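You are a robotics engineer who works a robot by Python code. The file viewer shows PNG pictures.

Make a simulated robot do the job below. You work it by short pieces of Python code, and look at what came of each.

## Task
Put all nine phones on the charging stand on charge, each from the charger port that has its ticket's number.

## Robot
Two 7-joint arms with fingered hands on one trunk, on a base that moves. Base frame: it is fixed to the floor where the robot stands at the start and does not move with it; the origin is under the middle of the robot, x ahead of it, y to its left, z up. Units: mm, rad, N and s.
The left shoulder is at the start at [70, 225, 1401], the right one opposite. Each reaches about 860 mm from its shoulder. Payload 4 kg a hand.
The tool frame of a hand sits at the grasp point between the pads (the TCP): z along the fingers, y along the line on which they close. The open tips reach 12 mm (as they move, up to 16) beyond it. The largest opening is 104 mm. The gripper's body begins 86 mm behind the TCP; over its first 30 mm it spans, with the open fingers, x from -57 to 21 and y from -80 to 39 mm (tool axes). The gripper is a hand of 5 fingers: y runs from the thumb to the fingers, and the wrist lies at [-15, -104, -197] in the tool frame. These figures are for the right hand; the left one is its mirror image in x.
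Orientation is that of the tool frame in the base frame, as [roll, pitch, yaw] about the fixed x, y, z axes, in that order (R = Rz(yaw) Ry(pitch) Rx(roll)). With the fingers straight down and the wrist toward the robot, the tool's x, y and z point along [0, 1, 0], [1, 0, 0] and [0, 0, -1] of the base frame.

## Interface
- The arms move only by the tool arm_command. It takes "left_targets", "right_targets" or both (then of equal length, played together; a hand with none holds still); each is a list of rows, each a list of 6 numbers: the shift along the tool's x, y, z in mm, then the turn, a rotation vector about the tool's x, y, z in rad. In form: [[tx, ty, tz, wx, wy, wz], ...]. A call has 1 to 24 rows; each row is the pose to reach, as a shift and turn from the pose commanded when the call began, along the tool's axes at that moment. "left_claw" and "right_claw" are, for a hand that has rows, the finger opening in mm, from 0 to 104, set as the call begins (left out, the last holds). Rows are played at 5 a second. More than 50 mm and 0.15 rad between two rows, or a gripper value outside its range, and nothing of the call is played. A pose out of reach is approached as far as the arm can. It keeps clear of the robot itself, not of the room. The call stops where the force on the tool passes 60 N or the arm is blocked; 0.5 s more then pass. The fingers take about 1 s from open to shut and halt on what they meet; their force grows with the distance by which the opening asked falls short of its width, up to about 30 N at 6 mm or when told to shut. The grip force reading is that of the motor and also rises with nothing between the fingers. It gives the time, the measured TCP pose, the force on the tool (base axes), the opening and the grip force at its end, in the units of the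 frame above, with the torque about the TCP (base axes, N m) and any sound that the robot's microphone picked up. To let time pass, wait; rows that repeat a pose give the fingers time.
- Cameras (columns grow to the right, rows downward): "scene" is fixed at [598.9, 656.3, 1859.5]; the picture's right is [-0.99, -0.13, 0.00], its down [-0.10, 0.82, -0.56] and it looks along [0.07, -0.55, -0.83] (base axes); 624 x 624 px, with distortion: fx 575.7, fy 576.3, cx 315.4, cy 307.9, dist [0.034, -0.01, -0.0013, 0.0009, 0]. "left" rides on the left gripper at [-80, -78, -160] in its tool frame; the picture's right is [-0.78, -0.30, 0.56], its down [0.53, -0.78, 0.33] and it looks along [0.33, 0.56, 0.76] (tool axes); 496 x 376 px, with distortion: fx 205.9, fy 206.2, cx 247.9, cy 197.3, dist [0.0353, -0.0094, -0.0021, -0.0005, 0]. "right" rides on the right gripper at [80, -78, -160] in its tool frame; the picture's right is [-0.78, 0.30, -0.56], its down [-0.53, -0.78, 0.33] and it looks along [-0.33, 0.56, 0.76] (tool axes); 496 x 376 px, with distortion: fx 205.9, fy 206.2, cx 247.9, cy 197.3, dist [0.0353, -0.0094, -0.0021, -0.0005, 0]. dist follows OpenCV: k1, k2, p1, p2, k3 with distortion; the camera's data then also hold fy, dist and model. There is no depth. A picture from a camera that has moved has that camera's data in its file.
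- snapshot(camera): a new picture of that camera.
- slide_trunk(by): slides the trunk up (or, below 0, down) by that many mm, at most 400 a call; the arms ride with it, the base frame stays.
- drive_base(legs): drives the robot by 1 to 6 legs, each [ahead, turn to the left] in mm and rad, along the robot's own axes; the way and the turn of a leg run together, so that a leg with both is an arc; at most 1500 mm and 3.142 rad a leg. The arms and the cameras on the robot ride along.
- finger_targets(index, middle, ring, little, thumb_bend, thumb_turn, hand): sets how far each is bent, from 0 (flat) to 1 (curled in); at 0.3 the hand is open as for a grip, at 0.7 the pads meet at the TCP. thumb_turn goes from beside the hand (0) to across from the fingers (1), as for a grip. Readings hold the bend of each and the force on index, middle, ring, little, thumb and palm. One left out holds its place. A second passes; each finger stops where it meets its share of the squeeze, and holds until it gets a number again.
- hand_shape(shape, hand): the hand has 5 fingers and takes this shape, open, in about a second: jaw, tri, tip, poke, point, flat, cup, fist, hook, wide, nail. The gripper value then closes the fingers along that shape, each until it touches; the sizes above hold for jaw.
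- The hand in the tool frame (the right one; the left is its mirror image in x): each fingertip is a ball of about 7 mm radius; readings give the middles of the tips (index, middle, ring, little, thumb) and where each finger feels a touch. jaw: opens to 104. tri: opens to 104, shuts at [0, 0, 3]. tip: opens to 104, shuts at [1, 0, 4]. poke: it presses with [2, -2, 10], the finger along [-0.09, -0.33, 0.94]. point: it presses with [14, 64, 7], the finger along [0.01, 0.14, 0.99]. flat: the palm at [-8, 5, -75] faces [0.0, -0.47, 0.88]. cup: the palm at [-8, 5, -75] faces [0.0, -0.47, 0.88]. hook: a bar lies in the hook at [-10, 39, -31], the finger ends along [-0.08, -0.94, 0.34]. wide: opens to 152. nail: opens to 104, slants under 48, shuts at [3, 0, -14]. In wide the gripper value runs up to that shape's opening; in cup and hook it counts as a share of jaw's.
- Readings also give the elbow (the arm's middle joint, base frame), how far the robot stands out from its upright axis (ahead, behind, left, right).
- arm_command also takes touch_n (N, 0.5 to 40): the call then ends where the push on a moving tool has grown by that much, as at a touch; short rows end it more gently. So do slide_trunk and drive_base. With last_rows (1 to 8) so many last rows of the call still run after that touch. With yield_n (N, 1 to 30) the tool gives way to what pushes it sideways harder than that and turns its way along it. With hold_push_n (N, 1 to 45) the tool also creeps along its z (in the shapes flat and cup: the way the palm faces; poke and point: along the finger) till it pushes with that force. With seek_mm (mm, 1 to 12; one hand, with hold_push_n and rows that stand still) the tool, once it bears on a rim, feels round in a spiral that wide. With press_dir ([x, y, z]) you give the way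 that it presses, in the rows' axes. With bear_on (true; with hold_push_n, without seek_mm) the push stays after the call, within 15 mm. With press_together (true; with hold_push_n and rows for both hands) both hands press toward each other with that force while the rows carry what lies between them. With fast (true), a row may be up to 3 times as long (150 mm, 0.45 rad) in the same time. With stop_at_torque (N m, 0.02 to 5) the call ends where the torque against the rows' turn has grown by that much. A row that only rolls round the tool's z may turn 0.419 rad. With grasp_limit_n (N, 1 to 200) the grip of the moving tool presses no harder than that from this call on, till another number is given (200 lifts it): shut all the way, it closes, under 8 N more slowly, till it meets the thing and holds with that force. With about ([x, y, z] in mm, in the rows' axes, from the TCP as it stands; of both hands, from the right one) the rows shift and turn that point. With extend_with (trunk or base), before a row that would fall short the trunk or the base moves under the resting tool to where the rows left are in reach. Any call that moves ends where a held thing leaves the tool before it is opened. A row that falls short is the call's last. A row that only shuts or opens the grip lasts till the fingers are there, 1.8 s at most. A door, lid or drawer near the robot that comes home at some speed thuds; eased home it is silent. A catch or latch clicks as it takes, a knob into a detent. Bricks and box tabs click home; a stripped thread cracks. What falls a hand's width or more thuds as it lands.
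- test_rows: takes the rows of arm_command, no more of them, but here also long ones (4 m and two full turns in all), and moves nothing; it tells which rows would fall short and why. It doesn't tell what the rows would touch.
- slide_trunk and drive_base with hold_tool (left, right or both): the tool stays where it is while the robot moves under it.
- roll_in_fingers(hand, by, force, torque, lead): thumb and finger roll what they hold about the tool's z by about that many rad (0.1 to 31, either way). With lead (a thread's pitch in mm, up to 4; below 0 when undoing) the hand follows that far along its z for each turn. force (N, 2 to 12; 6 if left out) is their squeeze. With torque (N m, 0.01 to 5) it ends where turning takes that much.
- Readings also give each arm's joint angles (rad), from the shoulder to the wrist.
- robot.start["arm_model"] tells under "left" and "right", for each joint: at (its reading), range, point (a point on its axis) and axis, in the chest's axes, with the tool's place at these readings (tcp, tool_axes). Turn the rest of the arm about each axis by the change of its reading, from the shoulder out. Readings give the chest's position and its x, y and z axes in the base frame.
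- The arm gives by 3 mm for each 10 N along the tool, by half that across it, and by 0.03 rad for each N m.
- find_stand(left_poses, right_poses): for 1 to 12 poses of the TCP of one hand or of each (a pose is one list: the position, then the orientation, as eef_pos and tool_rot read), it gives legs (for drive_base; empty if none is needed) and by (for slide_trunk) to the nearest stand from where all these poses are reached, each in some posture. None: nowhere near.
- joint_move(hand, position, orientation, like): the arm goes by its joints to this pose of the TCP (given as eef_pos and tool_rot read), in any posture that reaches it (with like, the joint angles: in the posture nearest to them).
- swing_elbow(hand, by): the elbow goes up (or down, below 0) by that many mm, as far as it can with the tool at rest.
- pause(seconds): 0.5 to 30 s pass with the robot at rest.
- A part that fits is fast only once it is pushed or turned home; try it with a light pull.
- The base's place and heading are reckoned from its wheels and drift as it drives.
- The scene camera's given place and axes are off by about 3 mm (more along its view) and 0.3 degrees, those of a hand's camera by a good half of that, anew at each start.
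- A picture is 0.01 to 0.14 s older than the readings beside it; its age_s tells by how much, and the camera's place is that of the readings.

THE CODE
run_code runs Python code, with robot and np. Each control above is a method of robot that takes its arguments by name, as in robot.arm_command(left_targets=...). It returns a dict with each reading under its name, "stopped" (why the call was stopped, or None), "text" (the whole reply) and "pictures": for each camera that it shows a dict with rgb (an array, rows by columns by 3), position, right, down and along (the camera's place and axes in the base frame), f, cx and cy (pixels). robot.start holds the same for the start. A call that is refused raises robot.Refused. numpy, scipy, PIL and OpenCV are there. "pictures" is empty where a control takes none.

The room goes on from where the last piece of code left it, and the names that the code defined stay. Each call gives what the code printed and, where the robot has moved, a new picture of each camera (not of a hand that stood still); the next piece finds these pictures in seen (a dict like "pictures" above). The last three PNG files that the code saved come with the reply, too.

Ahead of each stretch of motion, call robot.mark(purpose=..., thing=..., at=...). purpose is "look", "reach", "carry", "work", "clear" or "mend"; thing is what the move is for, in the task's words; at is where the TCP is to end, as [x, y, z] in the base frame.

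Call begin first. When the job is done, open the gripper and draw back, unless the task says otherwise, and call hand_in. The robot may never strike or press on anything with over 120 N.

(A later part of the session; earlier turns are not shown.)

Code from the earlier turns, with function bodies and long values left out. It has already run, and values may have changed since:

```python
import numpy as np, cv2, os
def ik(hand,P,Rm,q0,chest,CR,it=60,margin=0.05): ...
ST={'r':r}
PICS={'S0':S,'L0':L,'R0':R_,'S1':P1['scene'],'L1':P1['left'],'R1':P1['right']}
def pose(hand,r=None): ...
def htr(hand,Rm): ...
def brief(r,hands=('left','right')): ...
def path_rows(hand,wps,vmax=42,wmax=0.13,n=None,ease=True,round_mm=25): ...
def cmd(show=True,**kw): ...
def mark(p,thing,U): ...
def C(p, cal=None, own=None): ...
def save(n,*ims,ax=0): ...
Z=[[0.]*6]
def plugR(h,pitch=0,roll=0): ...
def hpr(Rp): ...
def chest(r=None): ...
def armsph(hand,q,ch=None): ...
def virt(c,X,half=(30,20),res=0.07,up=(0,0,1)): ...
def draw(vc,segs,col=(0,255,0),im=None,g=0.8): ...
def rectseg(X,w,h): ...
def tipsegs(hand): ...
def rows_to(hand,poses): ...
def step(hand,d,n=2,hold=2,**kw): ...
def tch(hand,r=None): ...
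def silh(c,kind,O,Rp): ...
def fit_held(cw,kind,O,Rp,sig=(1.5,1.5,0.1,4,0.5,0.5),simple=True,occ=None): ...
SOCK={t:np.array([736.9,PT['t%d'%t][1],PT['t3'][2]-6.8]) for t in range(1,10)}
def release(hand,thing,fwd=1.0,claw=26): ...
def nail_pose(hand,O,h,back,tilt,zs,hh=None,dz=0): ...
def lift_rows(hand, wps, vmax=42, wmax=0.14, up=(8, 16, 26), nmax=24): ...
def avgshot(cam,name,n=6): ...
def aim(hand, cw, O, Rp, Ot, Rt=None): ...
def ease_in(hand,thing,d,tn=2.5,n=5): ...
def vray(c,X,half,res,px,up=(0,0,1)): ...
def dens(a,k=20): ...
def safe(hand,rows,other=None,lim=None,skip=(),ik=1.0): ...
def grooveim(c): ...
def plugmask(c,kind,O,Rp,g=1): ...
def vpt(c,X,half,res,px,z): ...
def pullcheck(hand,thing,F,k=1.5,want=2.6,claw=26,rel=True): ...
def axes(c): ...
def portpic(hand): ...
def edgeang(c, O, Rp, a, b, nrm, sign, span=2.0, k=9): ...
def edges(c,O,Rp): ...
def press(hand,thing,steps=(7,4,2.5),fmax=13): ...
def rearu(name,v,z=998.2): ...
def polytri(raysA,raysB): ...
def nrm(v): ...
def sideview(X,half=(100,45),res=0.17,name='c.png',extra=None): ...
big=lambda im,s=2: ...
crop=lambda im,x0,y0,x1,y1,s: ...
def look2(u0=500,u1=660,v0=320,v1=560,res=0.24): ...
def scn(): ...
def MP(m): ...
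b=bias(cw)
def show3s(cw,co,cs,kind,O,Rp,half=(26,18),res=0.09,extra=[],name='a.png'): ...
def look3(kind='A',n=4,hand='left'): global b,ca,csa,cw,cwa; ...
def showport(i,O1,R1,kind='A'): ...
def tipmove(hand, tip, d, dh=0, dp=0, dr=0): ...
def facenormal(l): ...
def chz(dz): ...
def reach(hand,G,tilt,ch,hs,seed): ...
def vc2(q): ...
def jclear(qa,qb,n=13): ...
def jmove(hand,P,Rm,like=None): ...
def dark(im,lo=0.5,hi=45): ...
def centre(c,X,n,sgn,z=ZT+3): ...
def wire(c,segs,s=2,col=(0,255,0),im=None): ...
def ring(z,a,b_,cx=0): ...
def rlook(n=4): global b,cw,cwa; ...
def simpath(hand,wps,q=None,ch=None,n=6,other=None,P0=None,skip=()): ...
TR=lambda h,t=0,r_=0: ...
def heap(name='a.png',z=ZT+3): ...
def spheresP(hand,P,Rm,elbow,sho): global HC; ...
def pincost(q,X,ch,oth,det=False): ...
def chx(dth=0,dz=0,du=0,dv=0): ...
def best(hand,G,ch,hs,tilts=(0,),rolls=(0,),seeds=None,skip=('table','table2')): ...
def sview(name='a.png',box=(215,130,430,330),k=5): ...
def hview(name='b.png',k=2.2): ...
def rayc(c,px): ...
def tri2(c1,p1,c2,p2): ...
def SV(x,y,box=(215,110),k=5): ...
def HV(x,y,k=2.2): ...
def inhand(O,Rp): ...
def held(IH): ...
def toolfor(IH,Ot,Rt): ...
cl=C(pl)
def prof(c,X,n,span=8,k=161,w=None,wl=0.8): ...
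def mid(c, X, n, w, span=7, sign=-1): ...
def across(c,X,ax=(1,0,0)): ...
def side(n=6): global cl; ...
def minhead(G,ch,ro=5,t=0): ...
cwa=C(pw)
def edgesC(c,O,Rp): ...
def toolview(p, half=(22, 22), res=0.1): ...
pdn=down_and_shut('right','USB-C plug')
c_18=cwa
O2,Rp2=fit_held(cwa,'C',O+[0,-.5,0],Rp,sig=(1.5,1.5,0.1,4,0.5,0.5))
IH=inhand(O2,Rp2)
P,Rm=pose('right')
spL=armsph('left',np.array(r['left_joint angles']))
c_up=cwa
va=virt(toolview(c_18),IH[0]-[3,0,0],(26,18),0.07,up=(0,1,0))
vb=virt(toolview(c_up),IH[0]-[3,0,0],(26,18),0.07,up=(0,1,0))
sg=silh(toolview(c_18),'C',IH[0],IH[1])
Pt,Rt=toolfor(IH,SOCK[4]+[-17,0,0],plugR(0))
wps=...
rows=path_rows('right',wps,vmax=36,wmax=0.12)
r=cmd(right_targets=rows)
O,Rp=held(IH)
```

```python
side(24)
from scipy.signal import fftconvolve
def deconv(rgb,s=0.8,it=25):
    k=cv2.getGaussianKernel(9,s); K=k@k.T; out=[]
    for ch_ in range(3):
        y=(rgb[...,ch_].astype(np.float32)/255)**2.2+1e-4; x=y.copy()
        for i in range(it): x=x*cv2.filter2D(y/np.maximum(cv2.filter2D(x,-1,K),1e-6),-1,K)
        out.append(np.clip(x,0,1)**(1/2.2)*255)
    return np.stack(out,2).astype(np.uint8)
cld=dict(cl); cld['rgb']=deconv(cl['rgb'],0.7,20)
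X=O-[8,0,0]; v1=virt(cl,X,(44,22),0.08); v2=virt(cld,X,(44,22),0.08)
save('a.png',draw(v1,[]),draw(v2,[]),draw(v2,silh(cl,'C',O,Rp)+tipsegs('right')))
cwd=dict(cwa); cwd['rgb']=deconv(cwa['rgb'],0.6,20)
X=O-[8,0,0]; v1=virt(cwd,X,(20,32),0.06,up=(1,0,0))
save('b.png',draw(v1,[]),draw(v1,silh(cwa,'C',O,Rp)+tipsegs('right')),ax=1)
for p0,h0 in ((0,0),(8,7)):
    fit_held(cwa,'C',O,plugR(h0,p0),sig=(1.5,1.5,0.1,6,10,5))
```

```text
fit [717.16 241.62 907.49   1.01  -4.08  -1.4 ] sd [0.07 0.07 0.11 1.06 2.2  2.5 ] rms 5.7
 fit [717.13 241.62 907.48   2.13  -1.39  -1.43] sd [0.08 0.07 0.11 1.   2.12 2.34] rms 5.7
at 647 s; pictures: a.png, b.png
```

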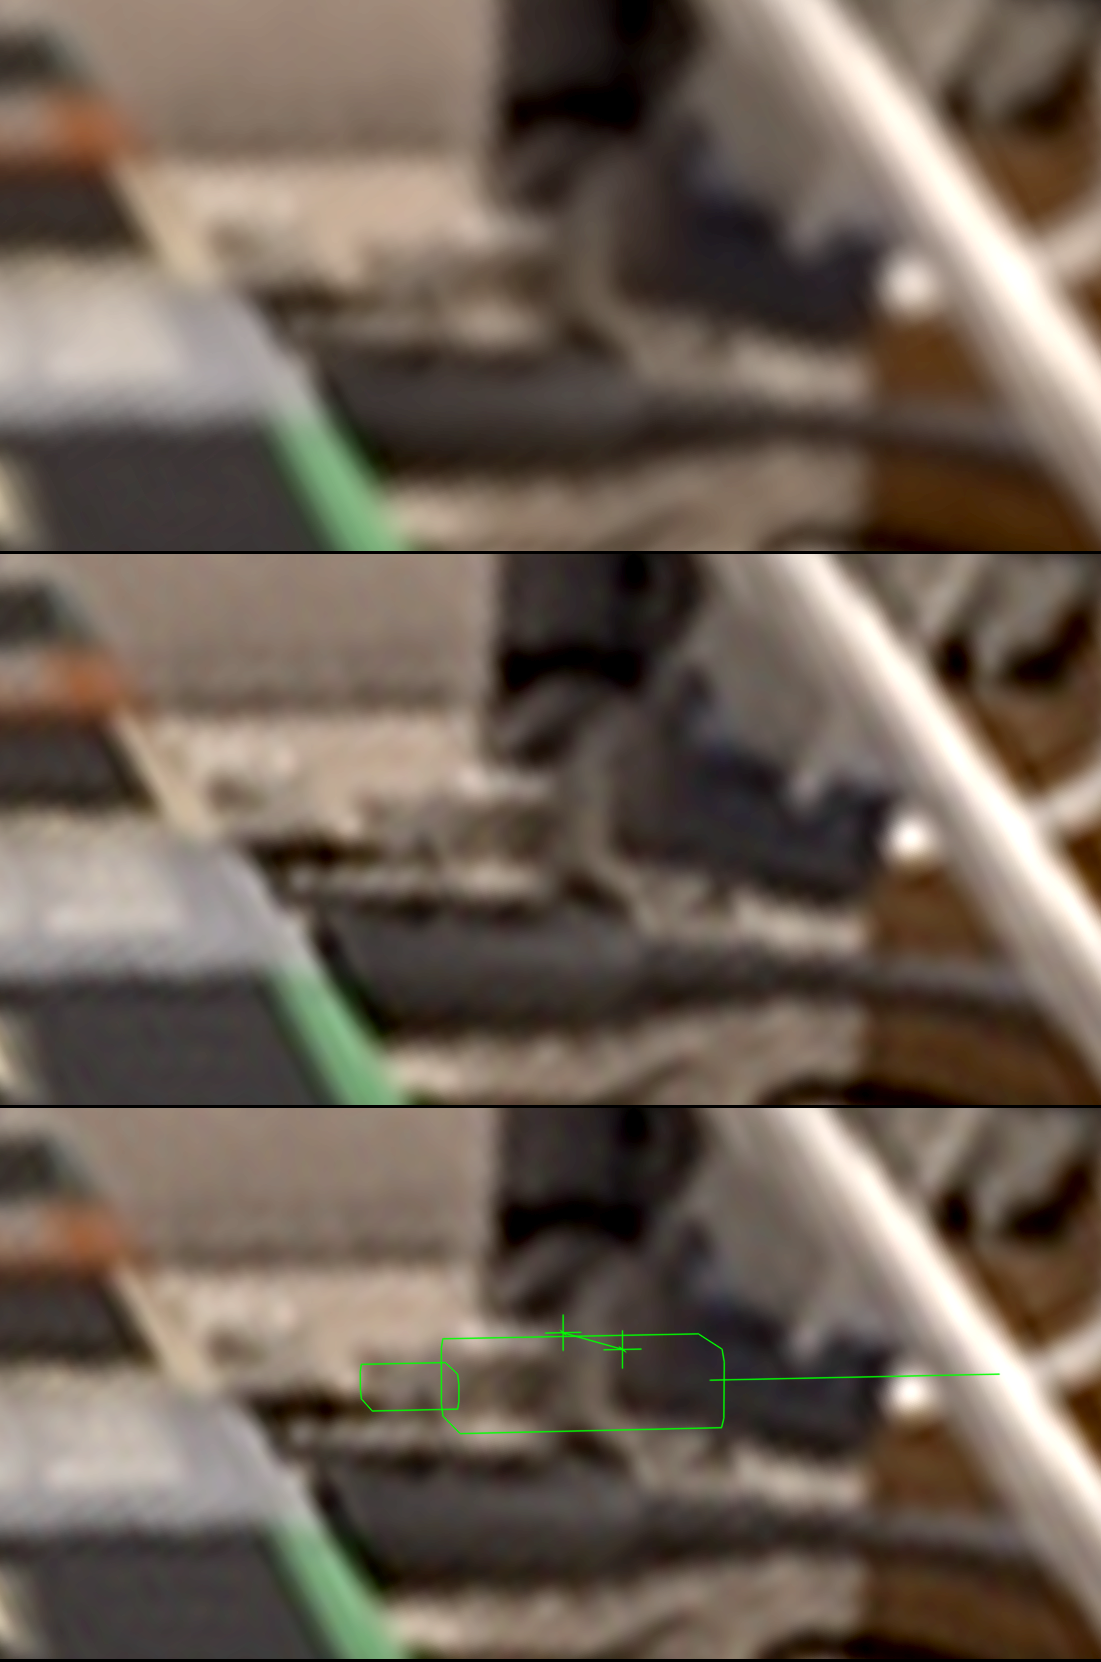

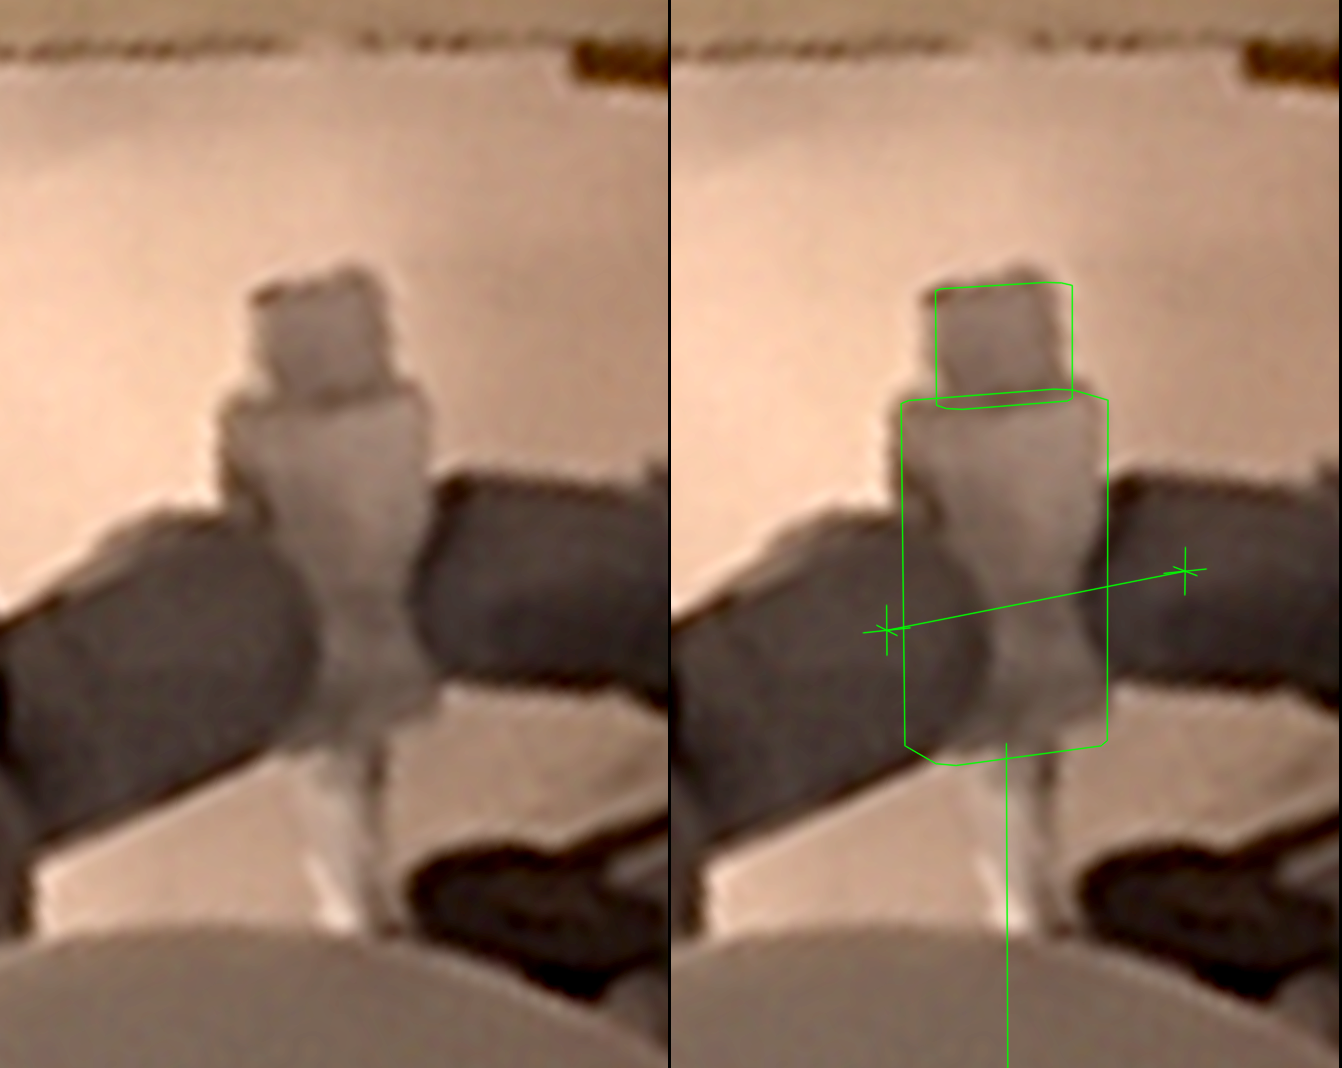

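```python
c0=C(PICS['L156'])
def shift_between(ca,cb,X,half=(14,14),res=0.2):
    A=virt(ca,X,half,res)['rgb'].mean(2).astype(np.float32); B=virt(cb,X,half,res)['rgb'].mean(2).astype(np.float32)
    M=np.eye(2,3,dtype=np.float32)
    cc,M=cv2.findTransformECC(A,B,M,cv2.MOTION_TRANSLATION,(3,100,1e-6),None,5)
    return round(cc,3),(M[:,2]*res).round(2)
for X in ([757,215,913],[752,290,913],[750,370,913],[760,150,913],[750,440,913]):
    print(X,shift_between(c0,cl,np.array(X,float)))
X=O-[-4,0,0]; v2=virt(cld,X,(44,22),0.08)
sg=silh(cl,'C',O,Rp)+silh(cl,'B',SOCK[7],plugR(0))+[(np.array([737.3,v0,913.2]),np.array([737.3,v1_,913.2])) for v0,v1_ in ((205,276),(282,330),(335,406),(151,199))]
save('a.png',draw(v2,[]),draw(v2,sg))
```

```text
[757, 215, 913] (0.916, array([ 0.1 , -0.43], dtype=float32))
[752, 290, 913] (0.89, array([ 0.59, -0.07], dtype=float32))
[750, 370, 913] (0.946, array([0.58, 0.19], dtype=float32))
[760, 150, 913] (0.724, array([ 0.42, -0.48], dtype=float32))
[750, 440, 913] (0.993, array([ 0.45, -0.01], dtype=float32))
at 647 s; pictures: a.png
```

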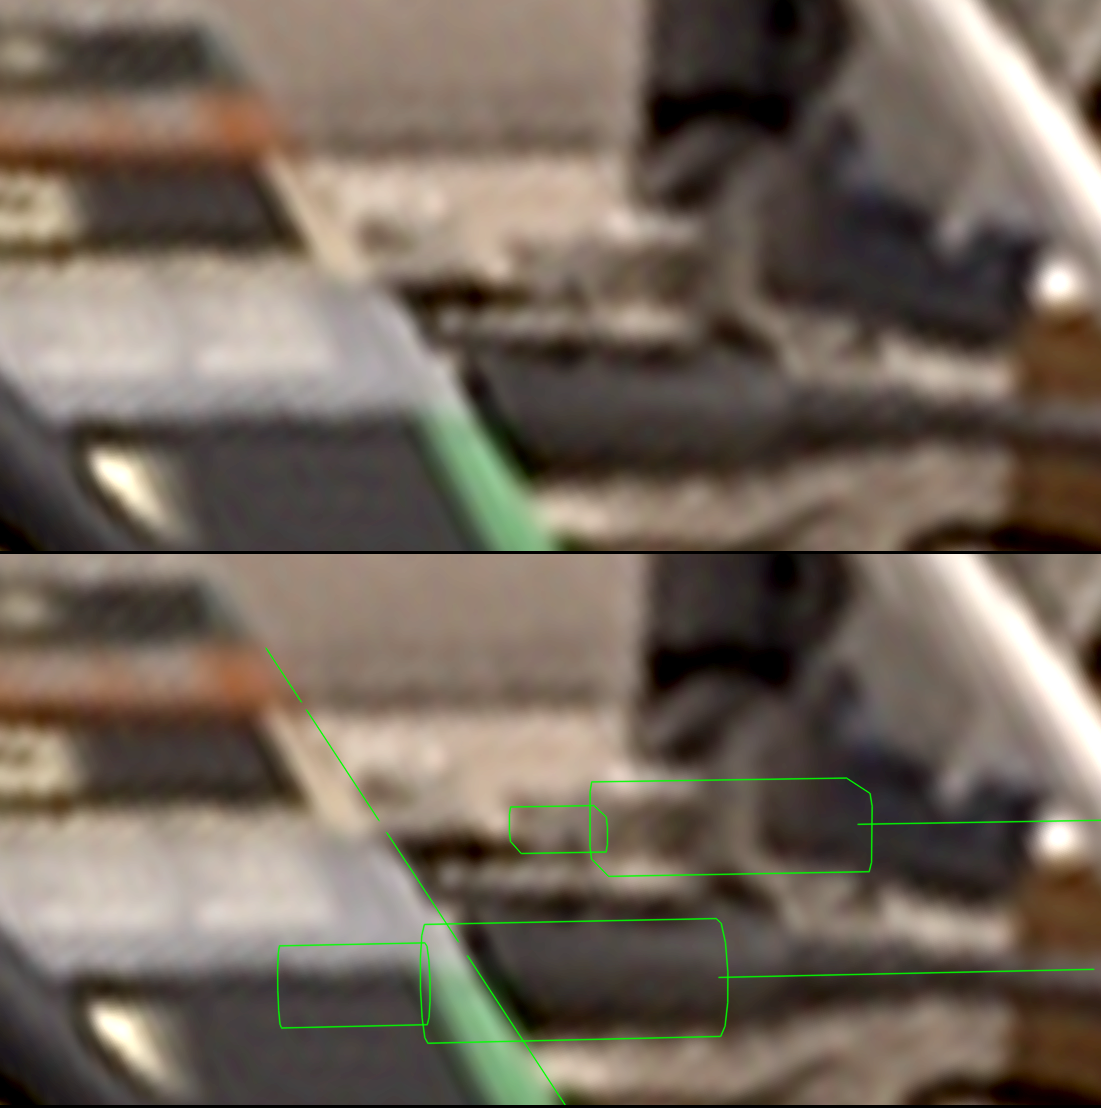

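```python
v1=virt(cwa,SOCK[7]-[10,0,0],(20,26),0.06,up=(1,0,0))
a=[draw(v1,[]),draw(v1,silh(cwa,'B',SOCK[7],plugR(0)))]
v2=virt(cl,SOCK[1]-[10,0,0],(26,14),0.06)
save('a.png',np.concatenate(a,1),np.concatenate([draw(v2,silh(cl,'B',SOCK[1],plugR(0)))],1))
print(chest()[0])
q=np.array(ST['r']['right_joint angles']); ch=chest()
for dz in (0,20,40,60):
  c2=(ch[0]+[0,0,dz],ch[1])
  for hh in (0,-4):
    Pt,Rt=toolfor(IH,SOCK[4]+[0,0,0],plugR(hh,-2)); q1,e=ik('right',Pt,Rt,q,*c2,margin=0.0,it=100); print(dz,hh,q1.round(2),round(e,2))
```

```text
[ 231.51  320.41 1398.7 ]
0 0 [ 0.83  0.28 -1.53  1.37  0.54 -1.88  2.92] 0.03
0 -4 [ 0.82  0.26 -1.5   1.33  0.56 -1.9   2.95] 0.04
20 0 [ 0.81  0.26 -1.54  1.3   0.52 -1.83  2.91] 0.05
20 -4 [ 0.8   0.24 -1.51  1.27  0.54 -1.85  2.95] 0.08
40 0 [ 0.79  0.24 -1.55  1.23  0.51 -1.78  2.91] 0.13
40 -4 [ 0.78  0.21 -1.53  1.19  0.53 -1.8   2.94] 0.18
60 0 [ 0.77  0.21 -1.57  1.15  0.49 -1.72  2.91] 0.3
60 -4 [ 0.77  0.18 -1.54  1.11  0.51 -1.74  2.94] 0.01
at 647 s; pictures: a.png
```

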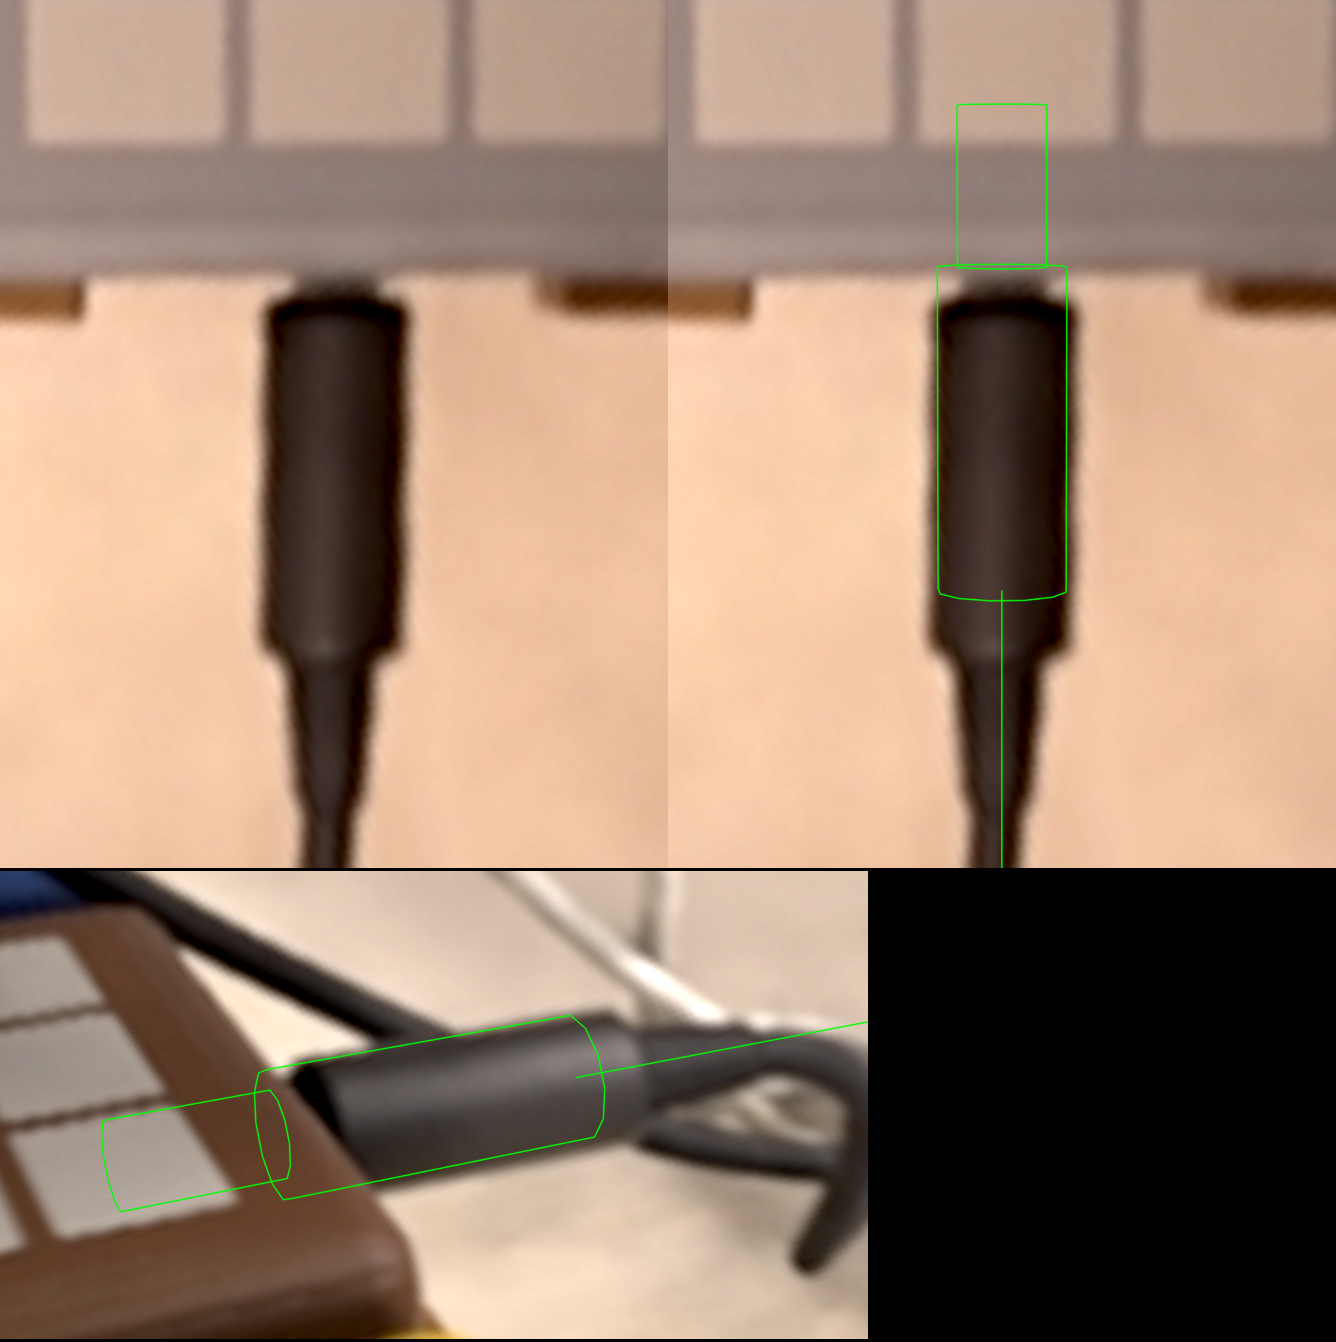

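```python
IH=inhand(np.array([717.15,241.6,907.35]),plugR(3.5,1.5,0))
Pt,Rt=toolfor(IH,SOCK[4]+[-9.8,0,0],plugR(0.5,0)); print(Pt,htr('right',Rt))
rows=path_rows('right',[(Pt,Rt)],n=3); rows+=[rows[-1]]
safe('right',rows,spL); mark('carry','USB-C plug for phone 4',Pt)
r=cmd(right_targets=rows)
rlook(8); side(20); cld=dict(cl); cld['rgb']=deconv(cl['rgb'],0.7,20); cwd=dict(cwa); cwd['rgb']=deconv(cwa['rgb'],0.6,15)
O,Rp=held(IH); print(O,hpr(Rp))
def chk(O,Rp,kind,S,w,h,name='a.png',dz=1.2):
    X=O-[2,0,0]; v1=virt(cwd,X,(22,22),0.06,up=(1,0,0)); v2=virt(cld,X,(30,22),0.06)
    ex=rectseg(S,w,h); up=np.array([0,0,dz])
    save(name,np.concatenate([draw(v1,[]),draw(v2,[])],1),np.concatenate([draw(v1,ex,(255,0,0),draw(v1,silh(cwa,kind,O,Rp))),draw(v2,[(a+up,b_+up) for a,b_ in ex],(255,0,0),draw(v2,silh(cl,kind,O+up,Rp)))],1))
chk(O,Rp,'C',SOCK[4],9,3.2)
print(fit_held(cwa,'C',O,Rp,sig=(1.5,1.5,0.1,4,1,1))[0])
print('P7 barrel',mid(cwa,SOCK[7]-[12,0,0],across(cwa,SOCK[7]-[12,0,0]),(1,0,0)))
```

```text
[714.26 237.58 894.46] [-1.61 12.14 -1.15]
right 4 rows; q [ 0.81  0.28 -1.51  1.39  0.54 -1.92  2.97] {'stand': (10.9, 2), 'blue': (29.5, 0), 'brown': (18.4, 0), 'ikerr': (-0.2, 1)}
t 647.4 stopped None
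  right P [714.1 239.1 893.5] h/t/r [-1.7 12.  -1. ] F [-0.5 -0.7 -0.3] w 5.5 g 18.2 tips [4.2, 8.1, -14.3] [3.7, -12.3, -16.1] ff [15.5, 0.1, 0.1, 0.0, 15.9, 0.0] elb [ 570.   66. 1178.] q [ 0.81  0.28 -1.51  1.39  0.54 -1.92  2.97]
  >> right joints allow a turn about the tool's z of: [0.175, -6.283]
R265 own [-0.51  0.22 -0.9  -0.55 -0.43  0.39] rms px 0.59
bias [ 0.5  0.3 -0.8]
[727.2  240.87 905.92] [ 0.37 -0.16  0.17]
 fit [727.12 240.88 906.01   1.39   0.76  -1.67] sd [0.06 0.06 0.1  0.42 0.77 1.05] rms 5.8
[727.12 240.88 906.01]
P7 barrel (np.float64(0.13), np.float64(8.7))
at 647 s; pictures: scene, right, a.png
```

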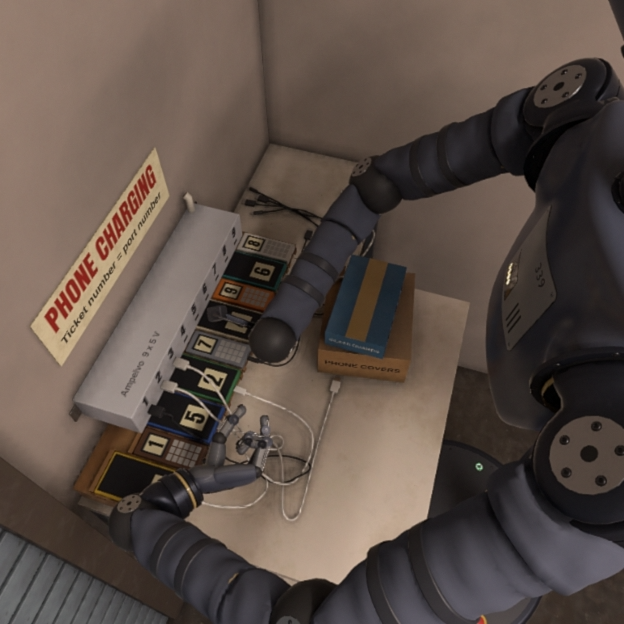

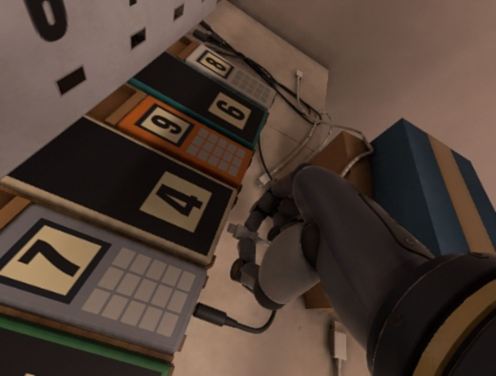

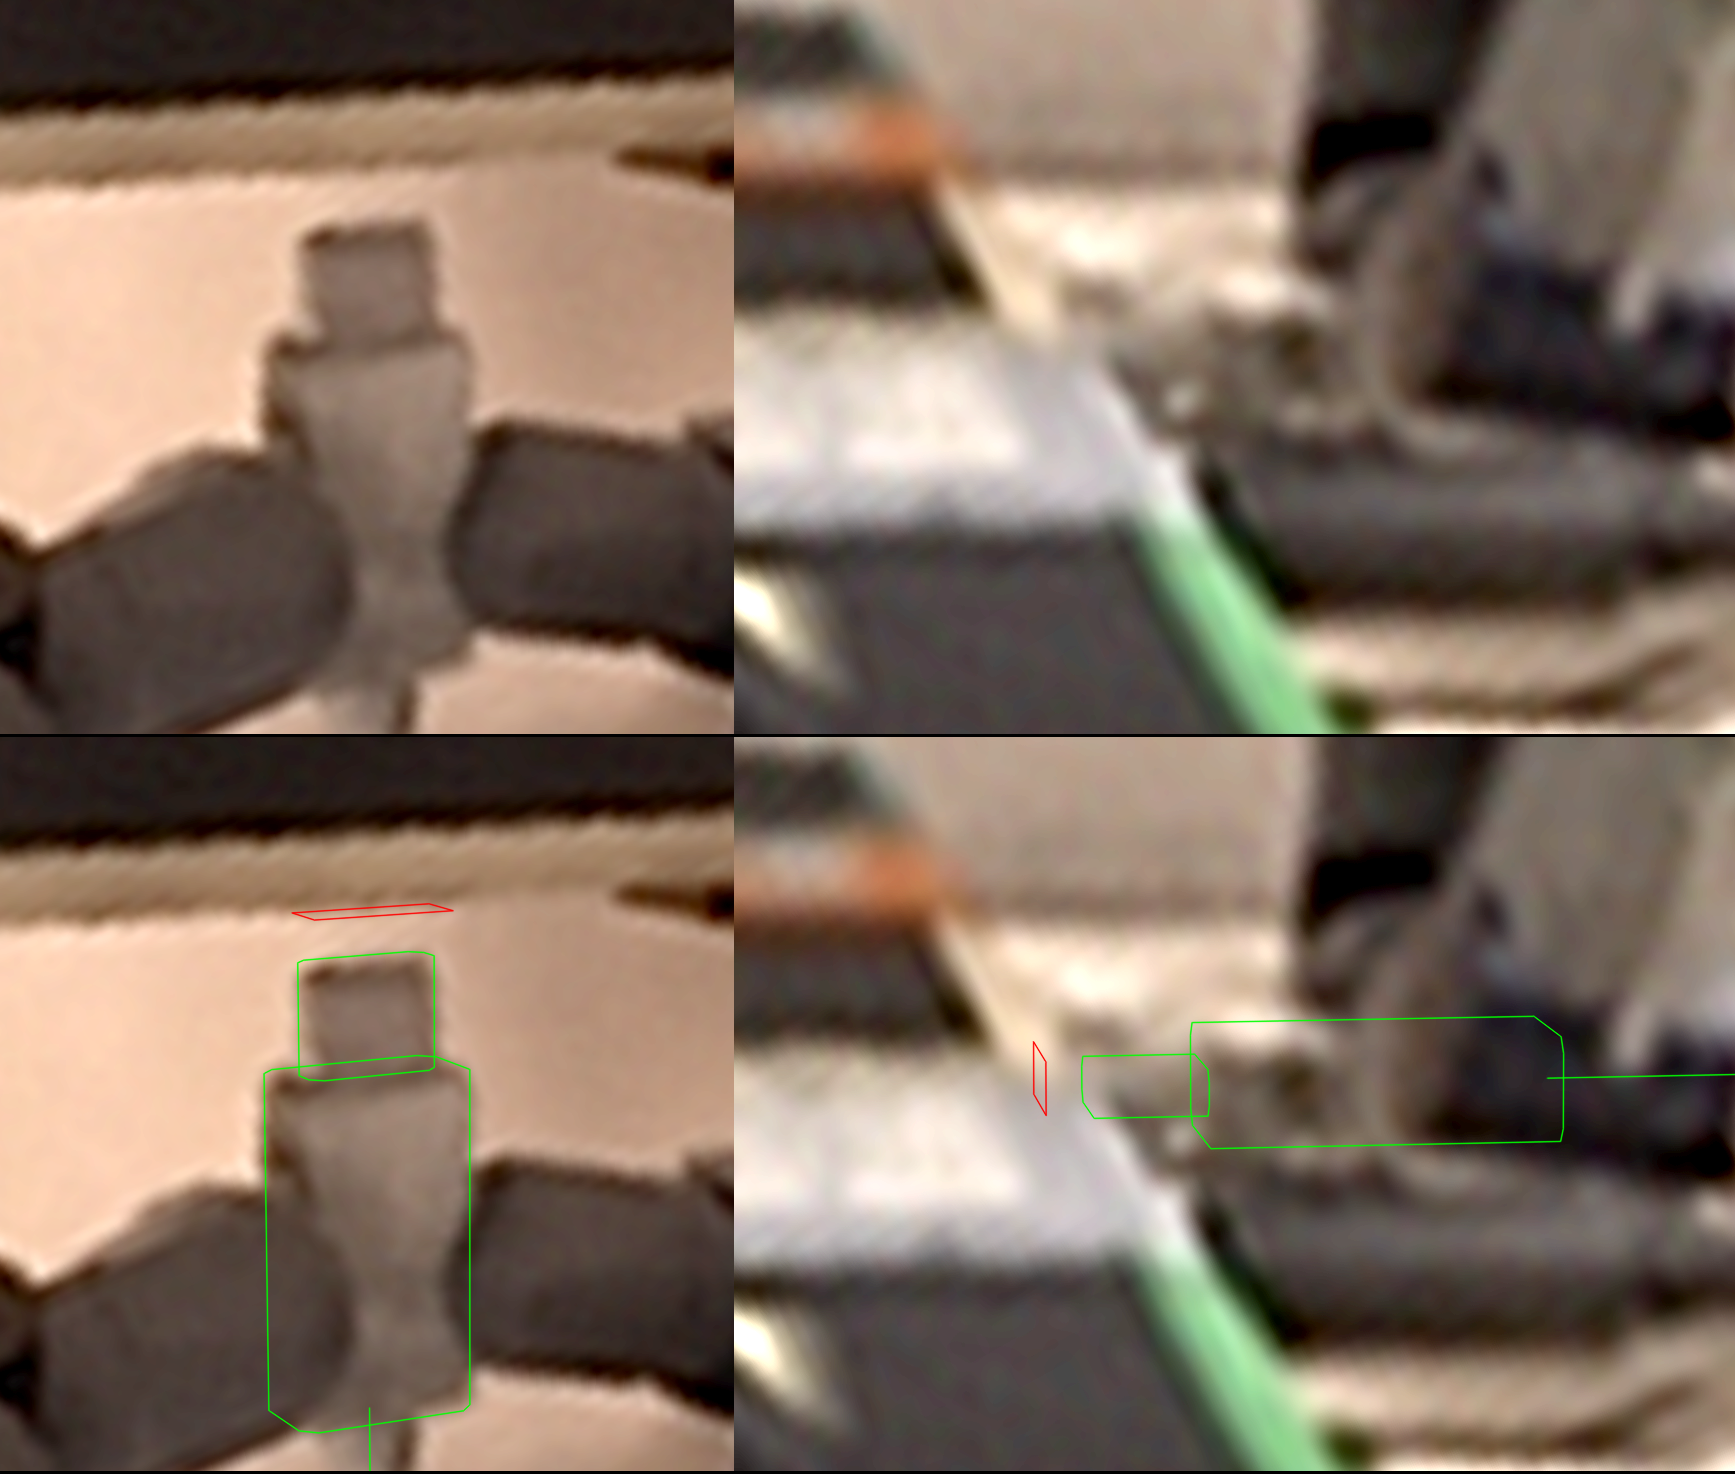

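```python
r=ease_in('right','USB-C plug into phone 4',(6,-0.1,0.2),tn=2.5,n=5)
rlook(8); side(16); cld=dict(cl); cld['rgb']=deconv(cl['rgb'],0.7,20); cwd=dict(cwa); cwd['rgb']=deconv(cwa['rgb'],0.6,15)
O,Rp=held(IH); print(O,hpr(Rp),'tip depth',O[0]+6.8-SOCK[4][0]); chk(O,Rp,'C',SOCK[4],9,3.2)
```

```text
moved [ 6.3 -1.4  0.8] F [-1.2  0.1 -1. ] w 5.6 stopped in row 6 (right hand): the force on the tool changed by as much as was asked; the commanded pose now lies on the row's line, as far along as the tool got [] {0: [2.9, 5.7, -13.7], 4: [2.9, -7.0, -13.7]}
R266 own [ 0.57  1.01 -0.58  0.18 -0.46 -0.38] rms px 0.59
bias [ 1.9 -1.4  0.3]
[731.99 241.13 905.65] [ 0.43 -0.04  0.16] tip depth 1.8875734337314043
at 649 s; pictures: scene, right, a.png
```

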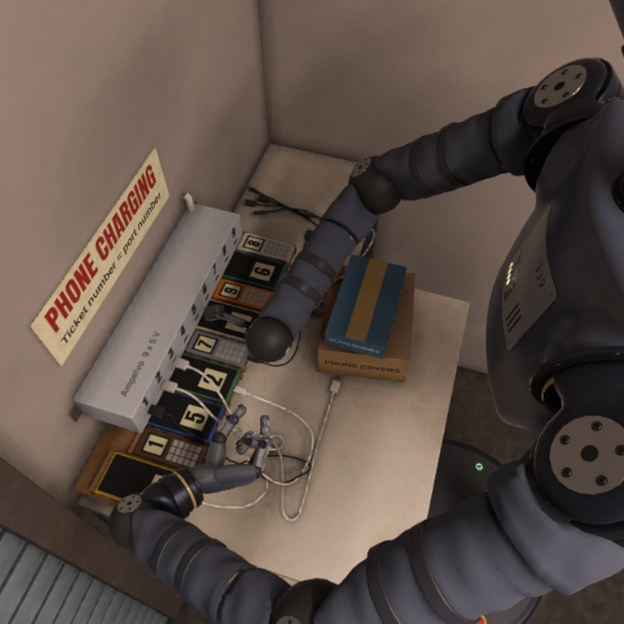

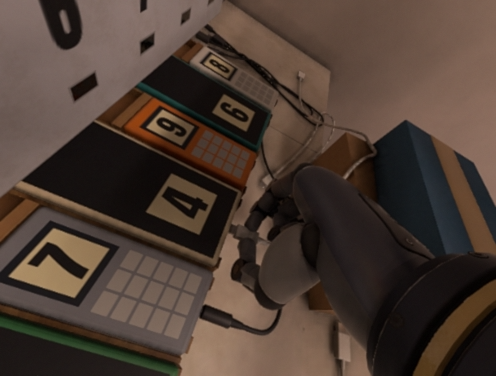

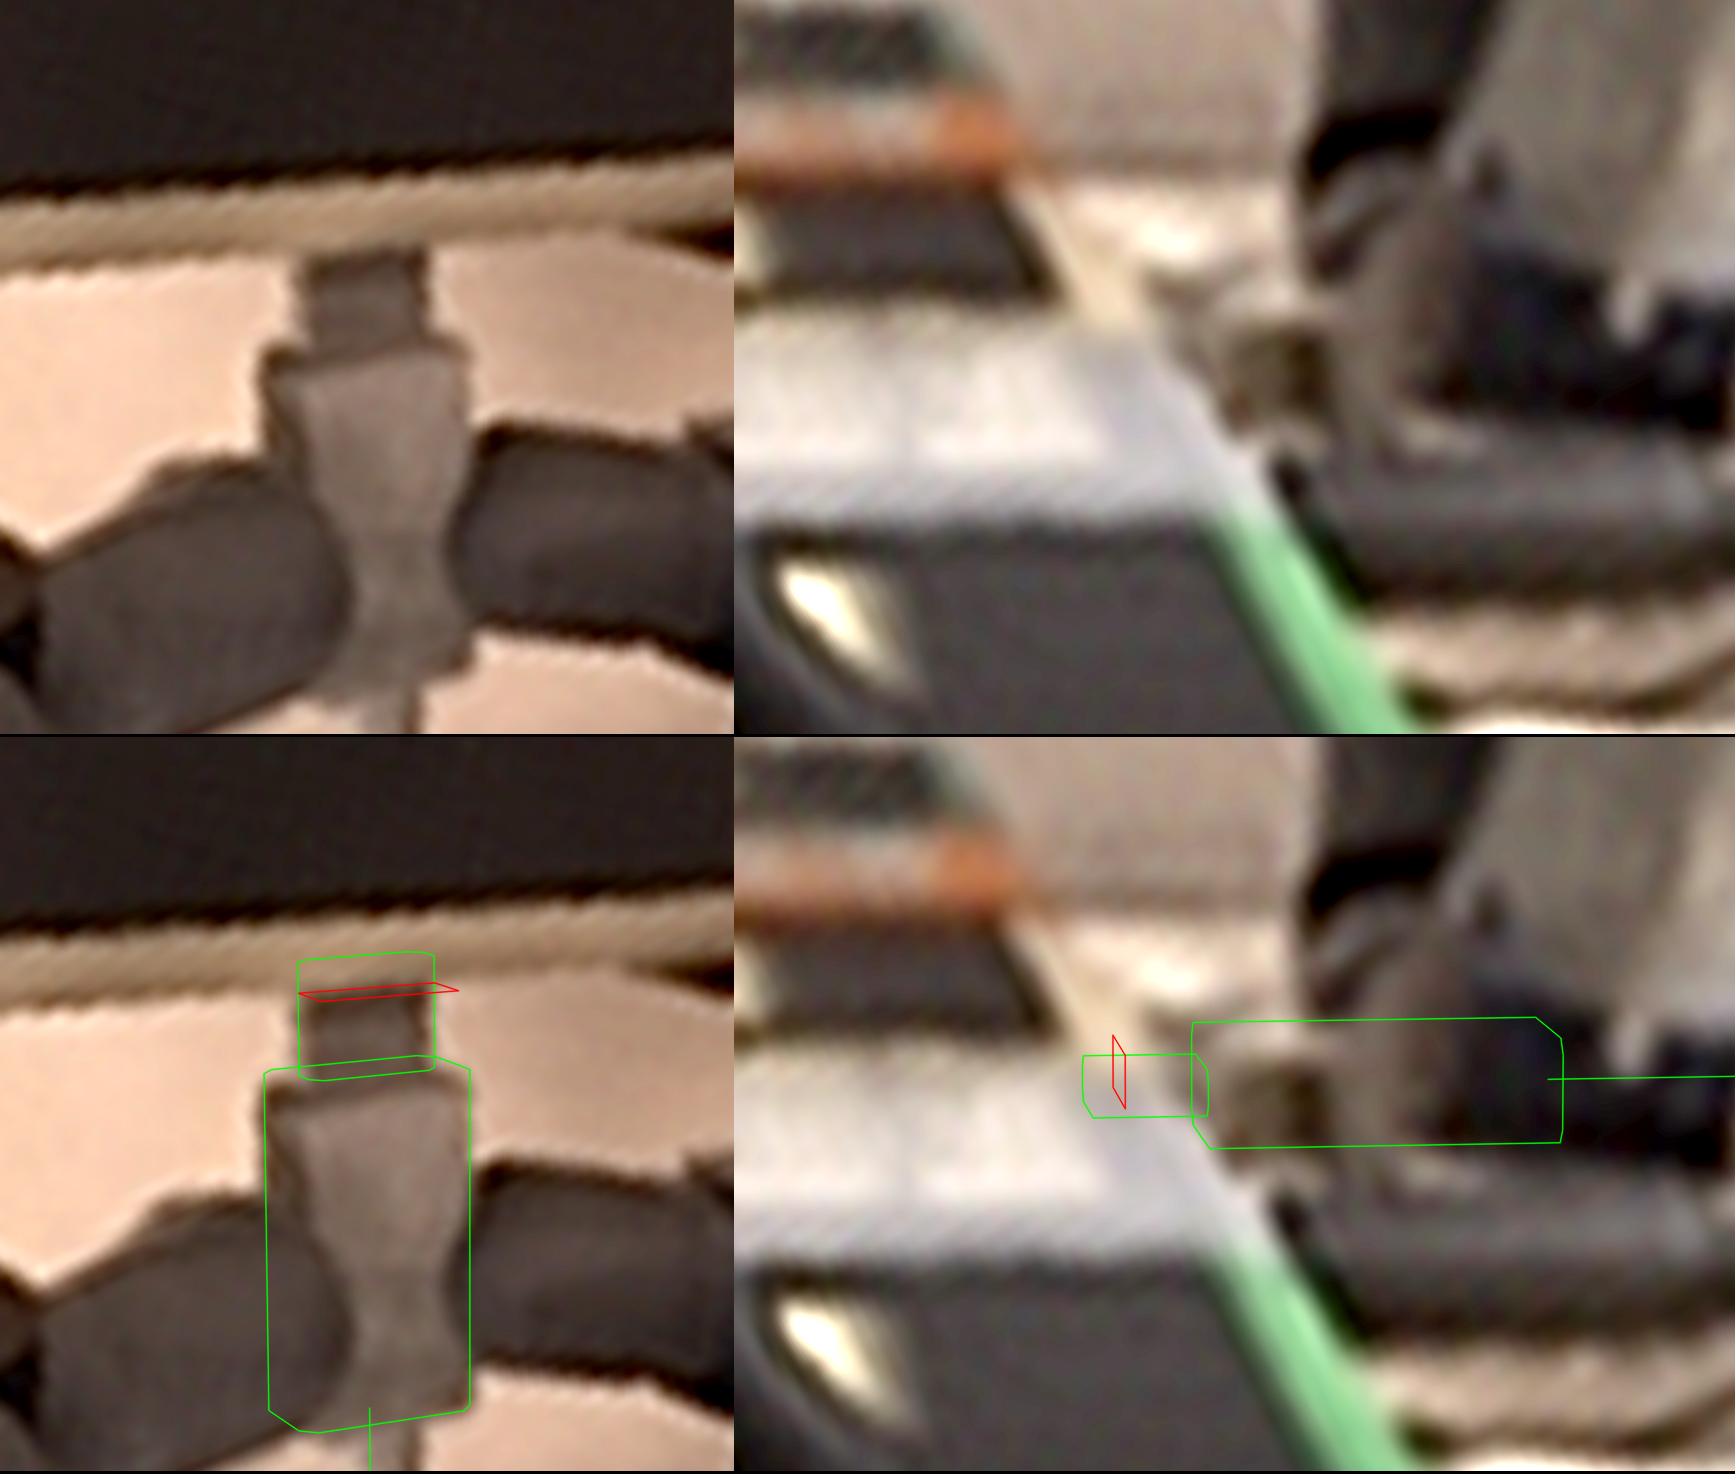

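```python
mark('work','press home USB-C plug in phone 4',pose('right')[0]+[7,0,0])
r,F,heard=step('right',[3,-0.3,0.4],n=2,hold=2)
rlook(8); side(16); cld=dict(cl); cld['rgb']=deconv(cl['rgb'],0.7,20); cwd=dict(cwa); cwd['rgb']=deconv(cwa['rgb'],0.6,15)
O,Rp=held(IH); print(O,hpr(Rp),'tip depth',O[0]+6.8-SOCK[4][0]); chk(O,Rp,'C',SOCK[4],9,3.2)
```

```text
P [720.5 238.2 894.3] F [-5.6 -0.2 -0.5] w 5.5 ff 15.3 touch [3.5, 4.2, -13.6] [3.9, -7.8, -14.5] [] None
R267 own [ 0.36  1.05 -0.89 -0.5  -0.57  0.02] rms px 0.61
bias [ 2.  -1.3  0.2]
[732.13 241.59 905.7 ] [ 0.5  -0.1   0.22] tip depth 2.032768280323012
at 650 s; pictures: scene, a.png
```

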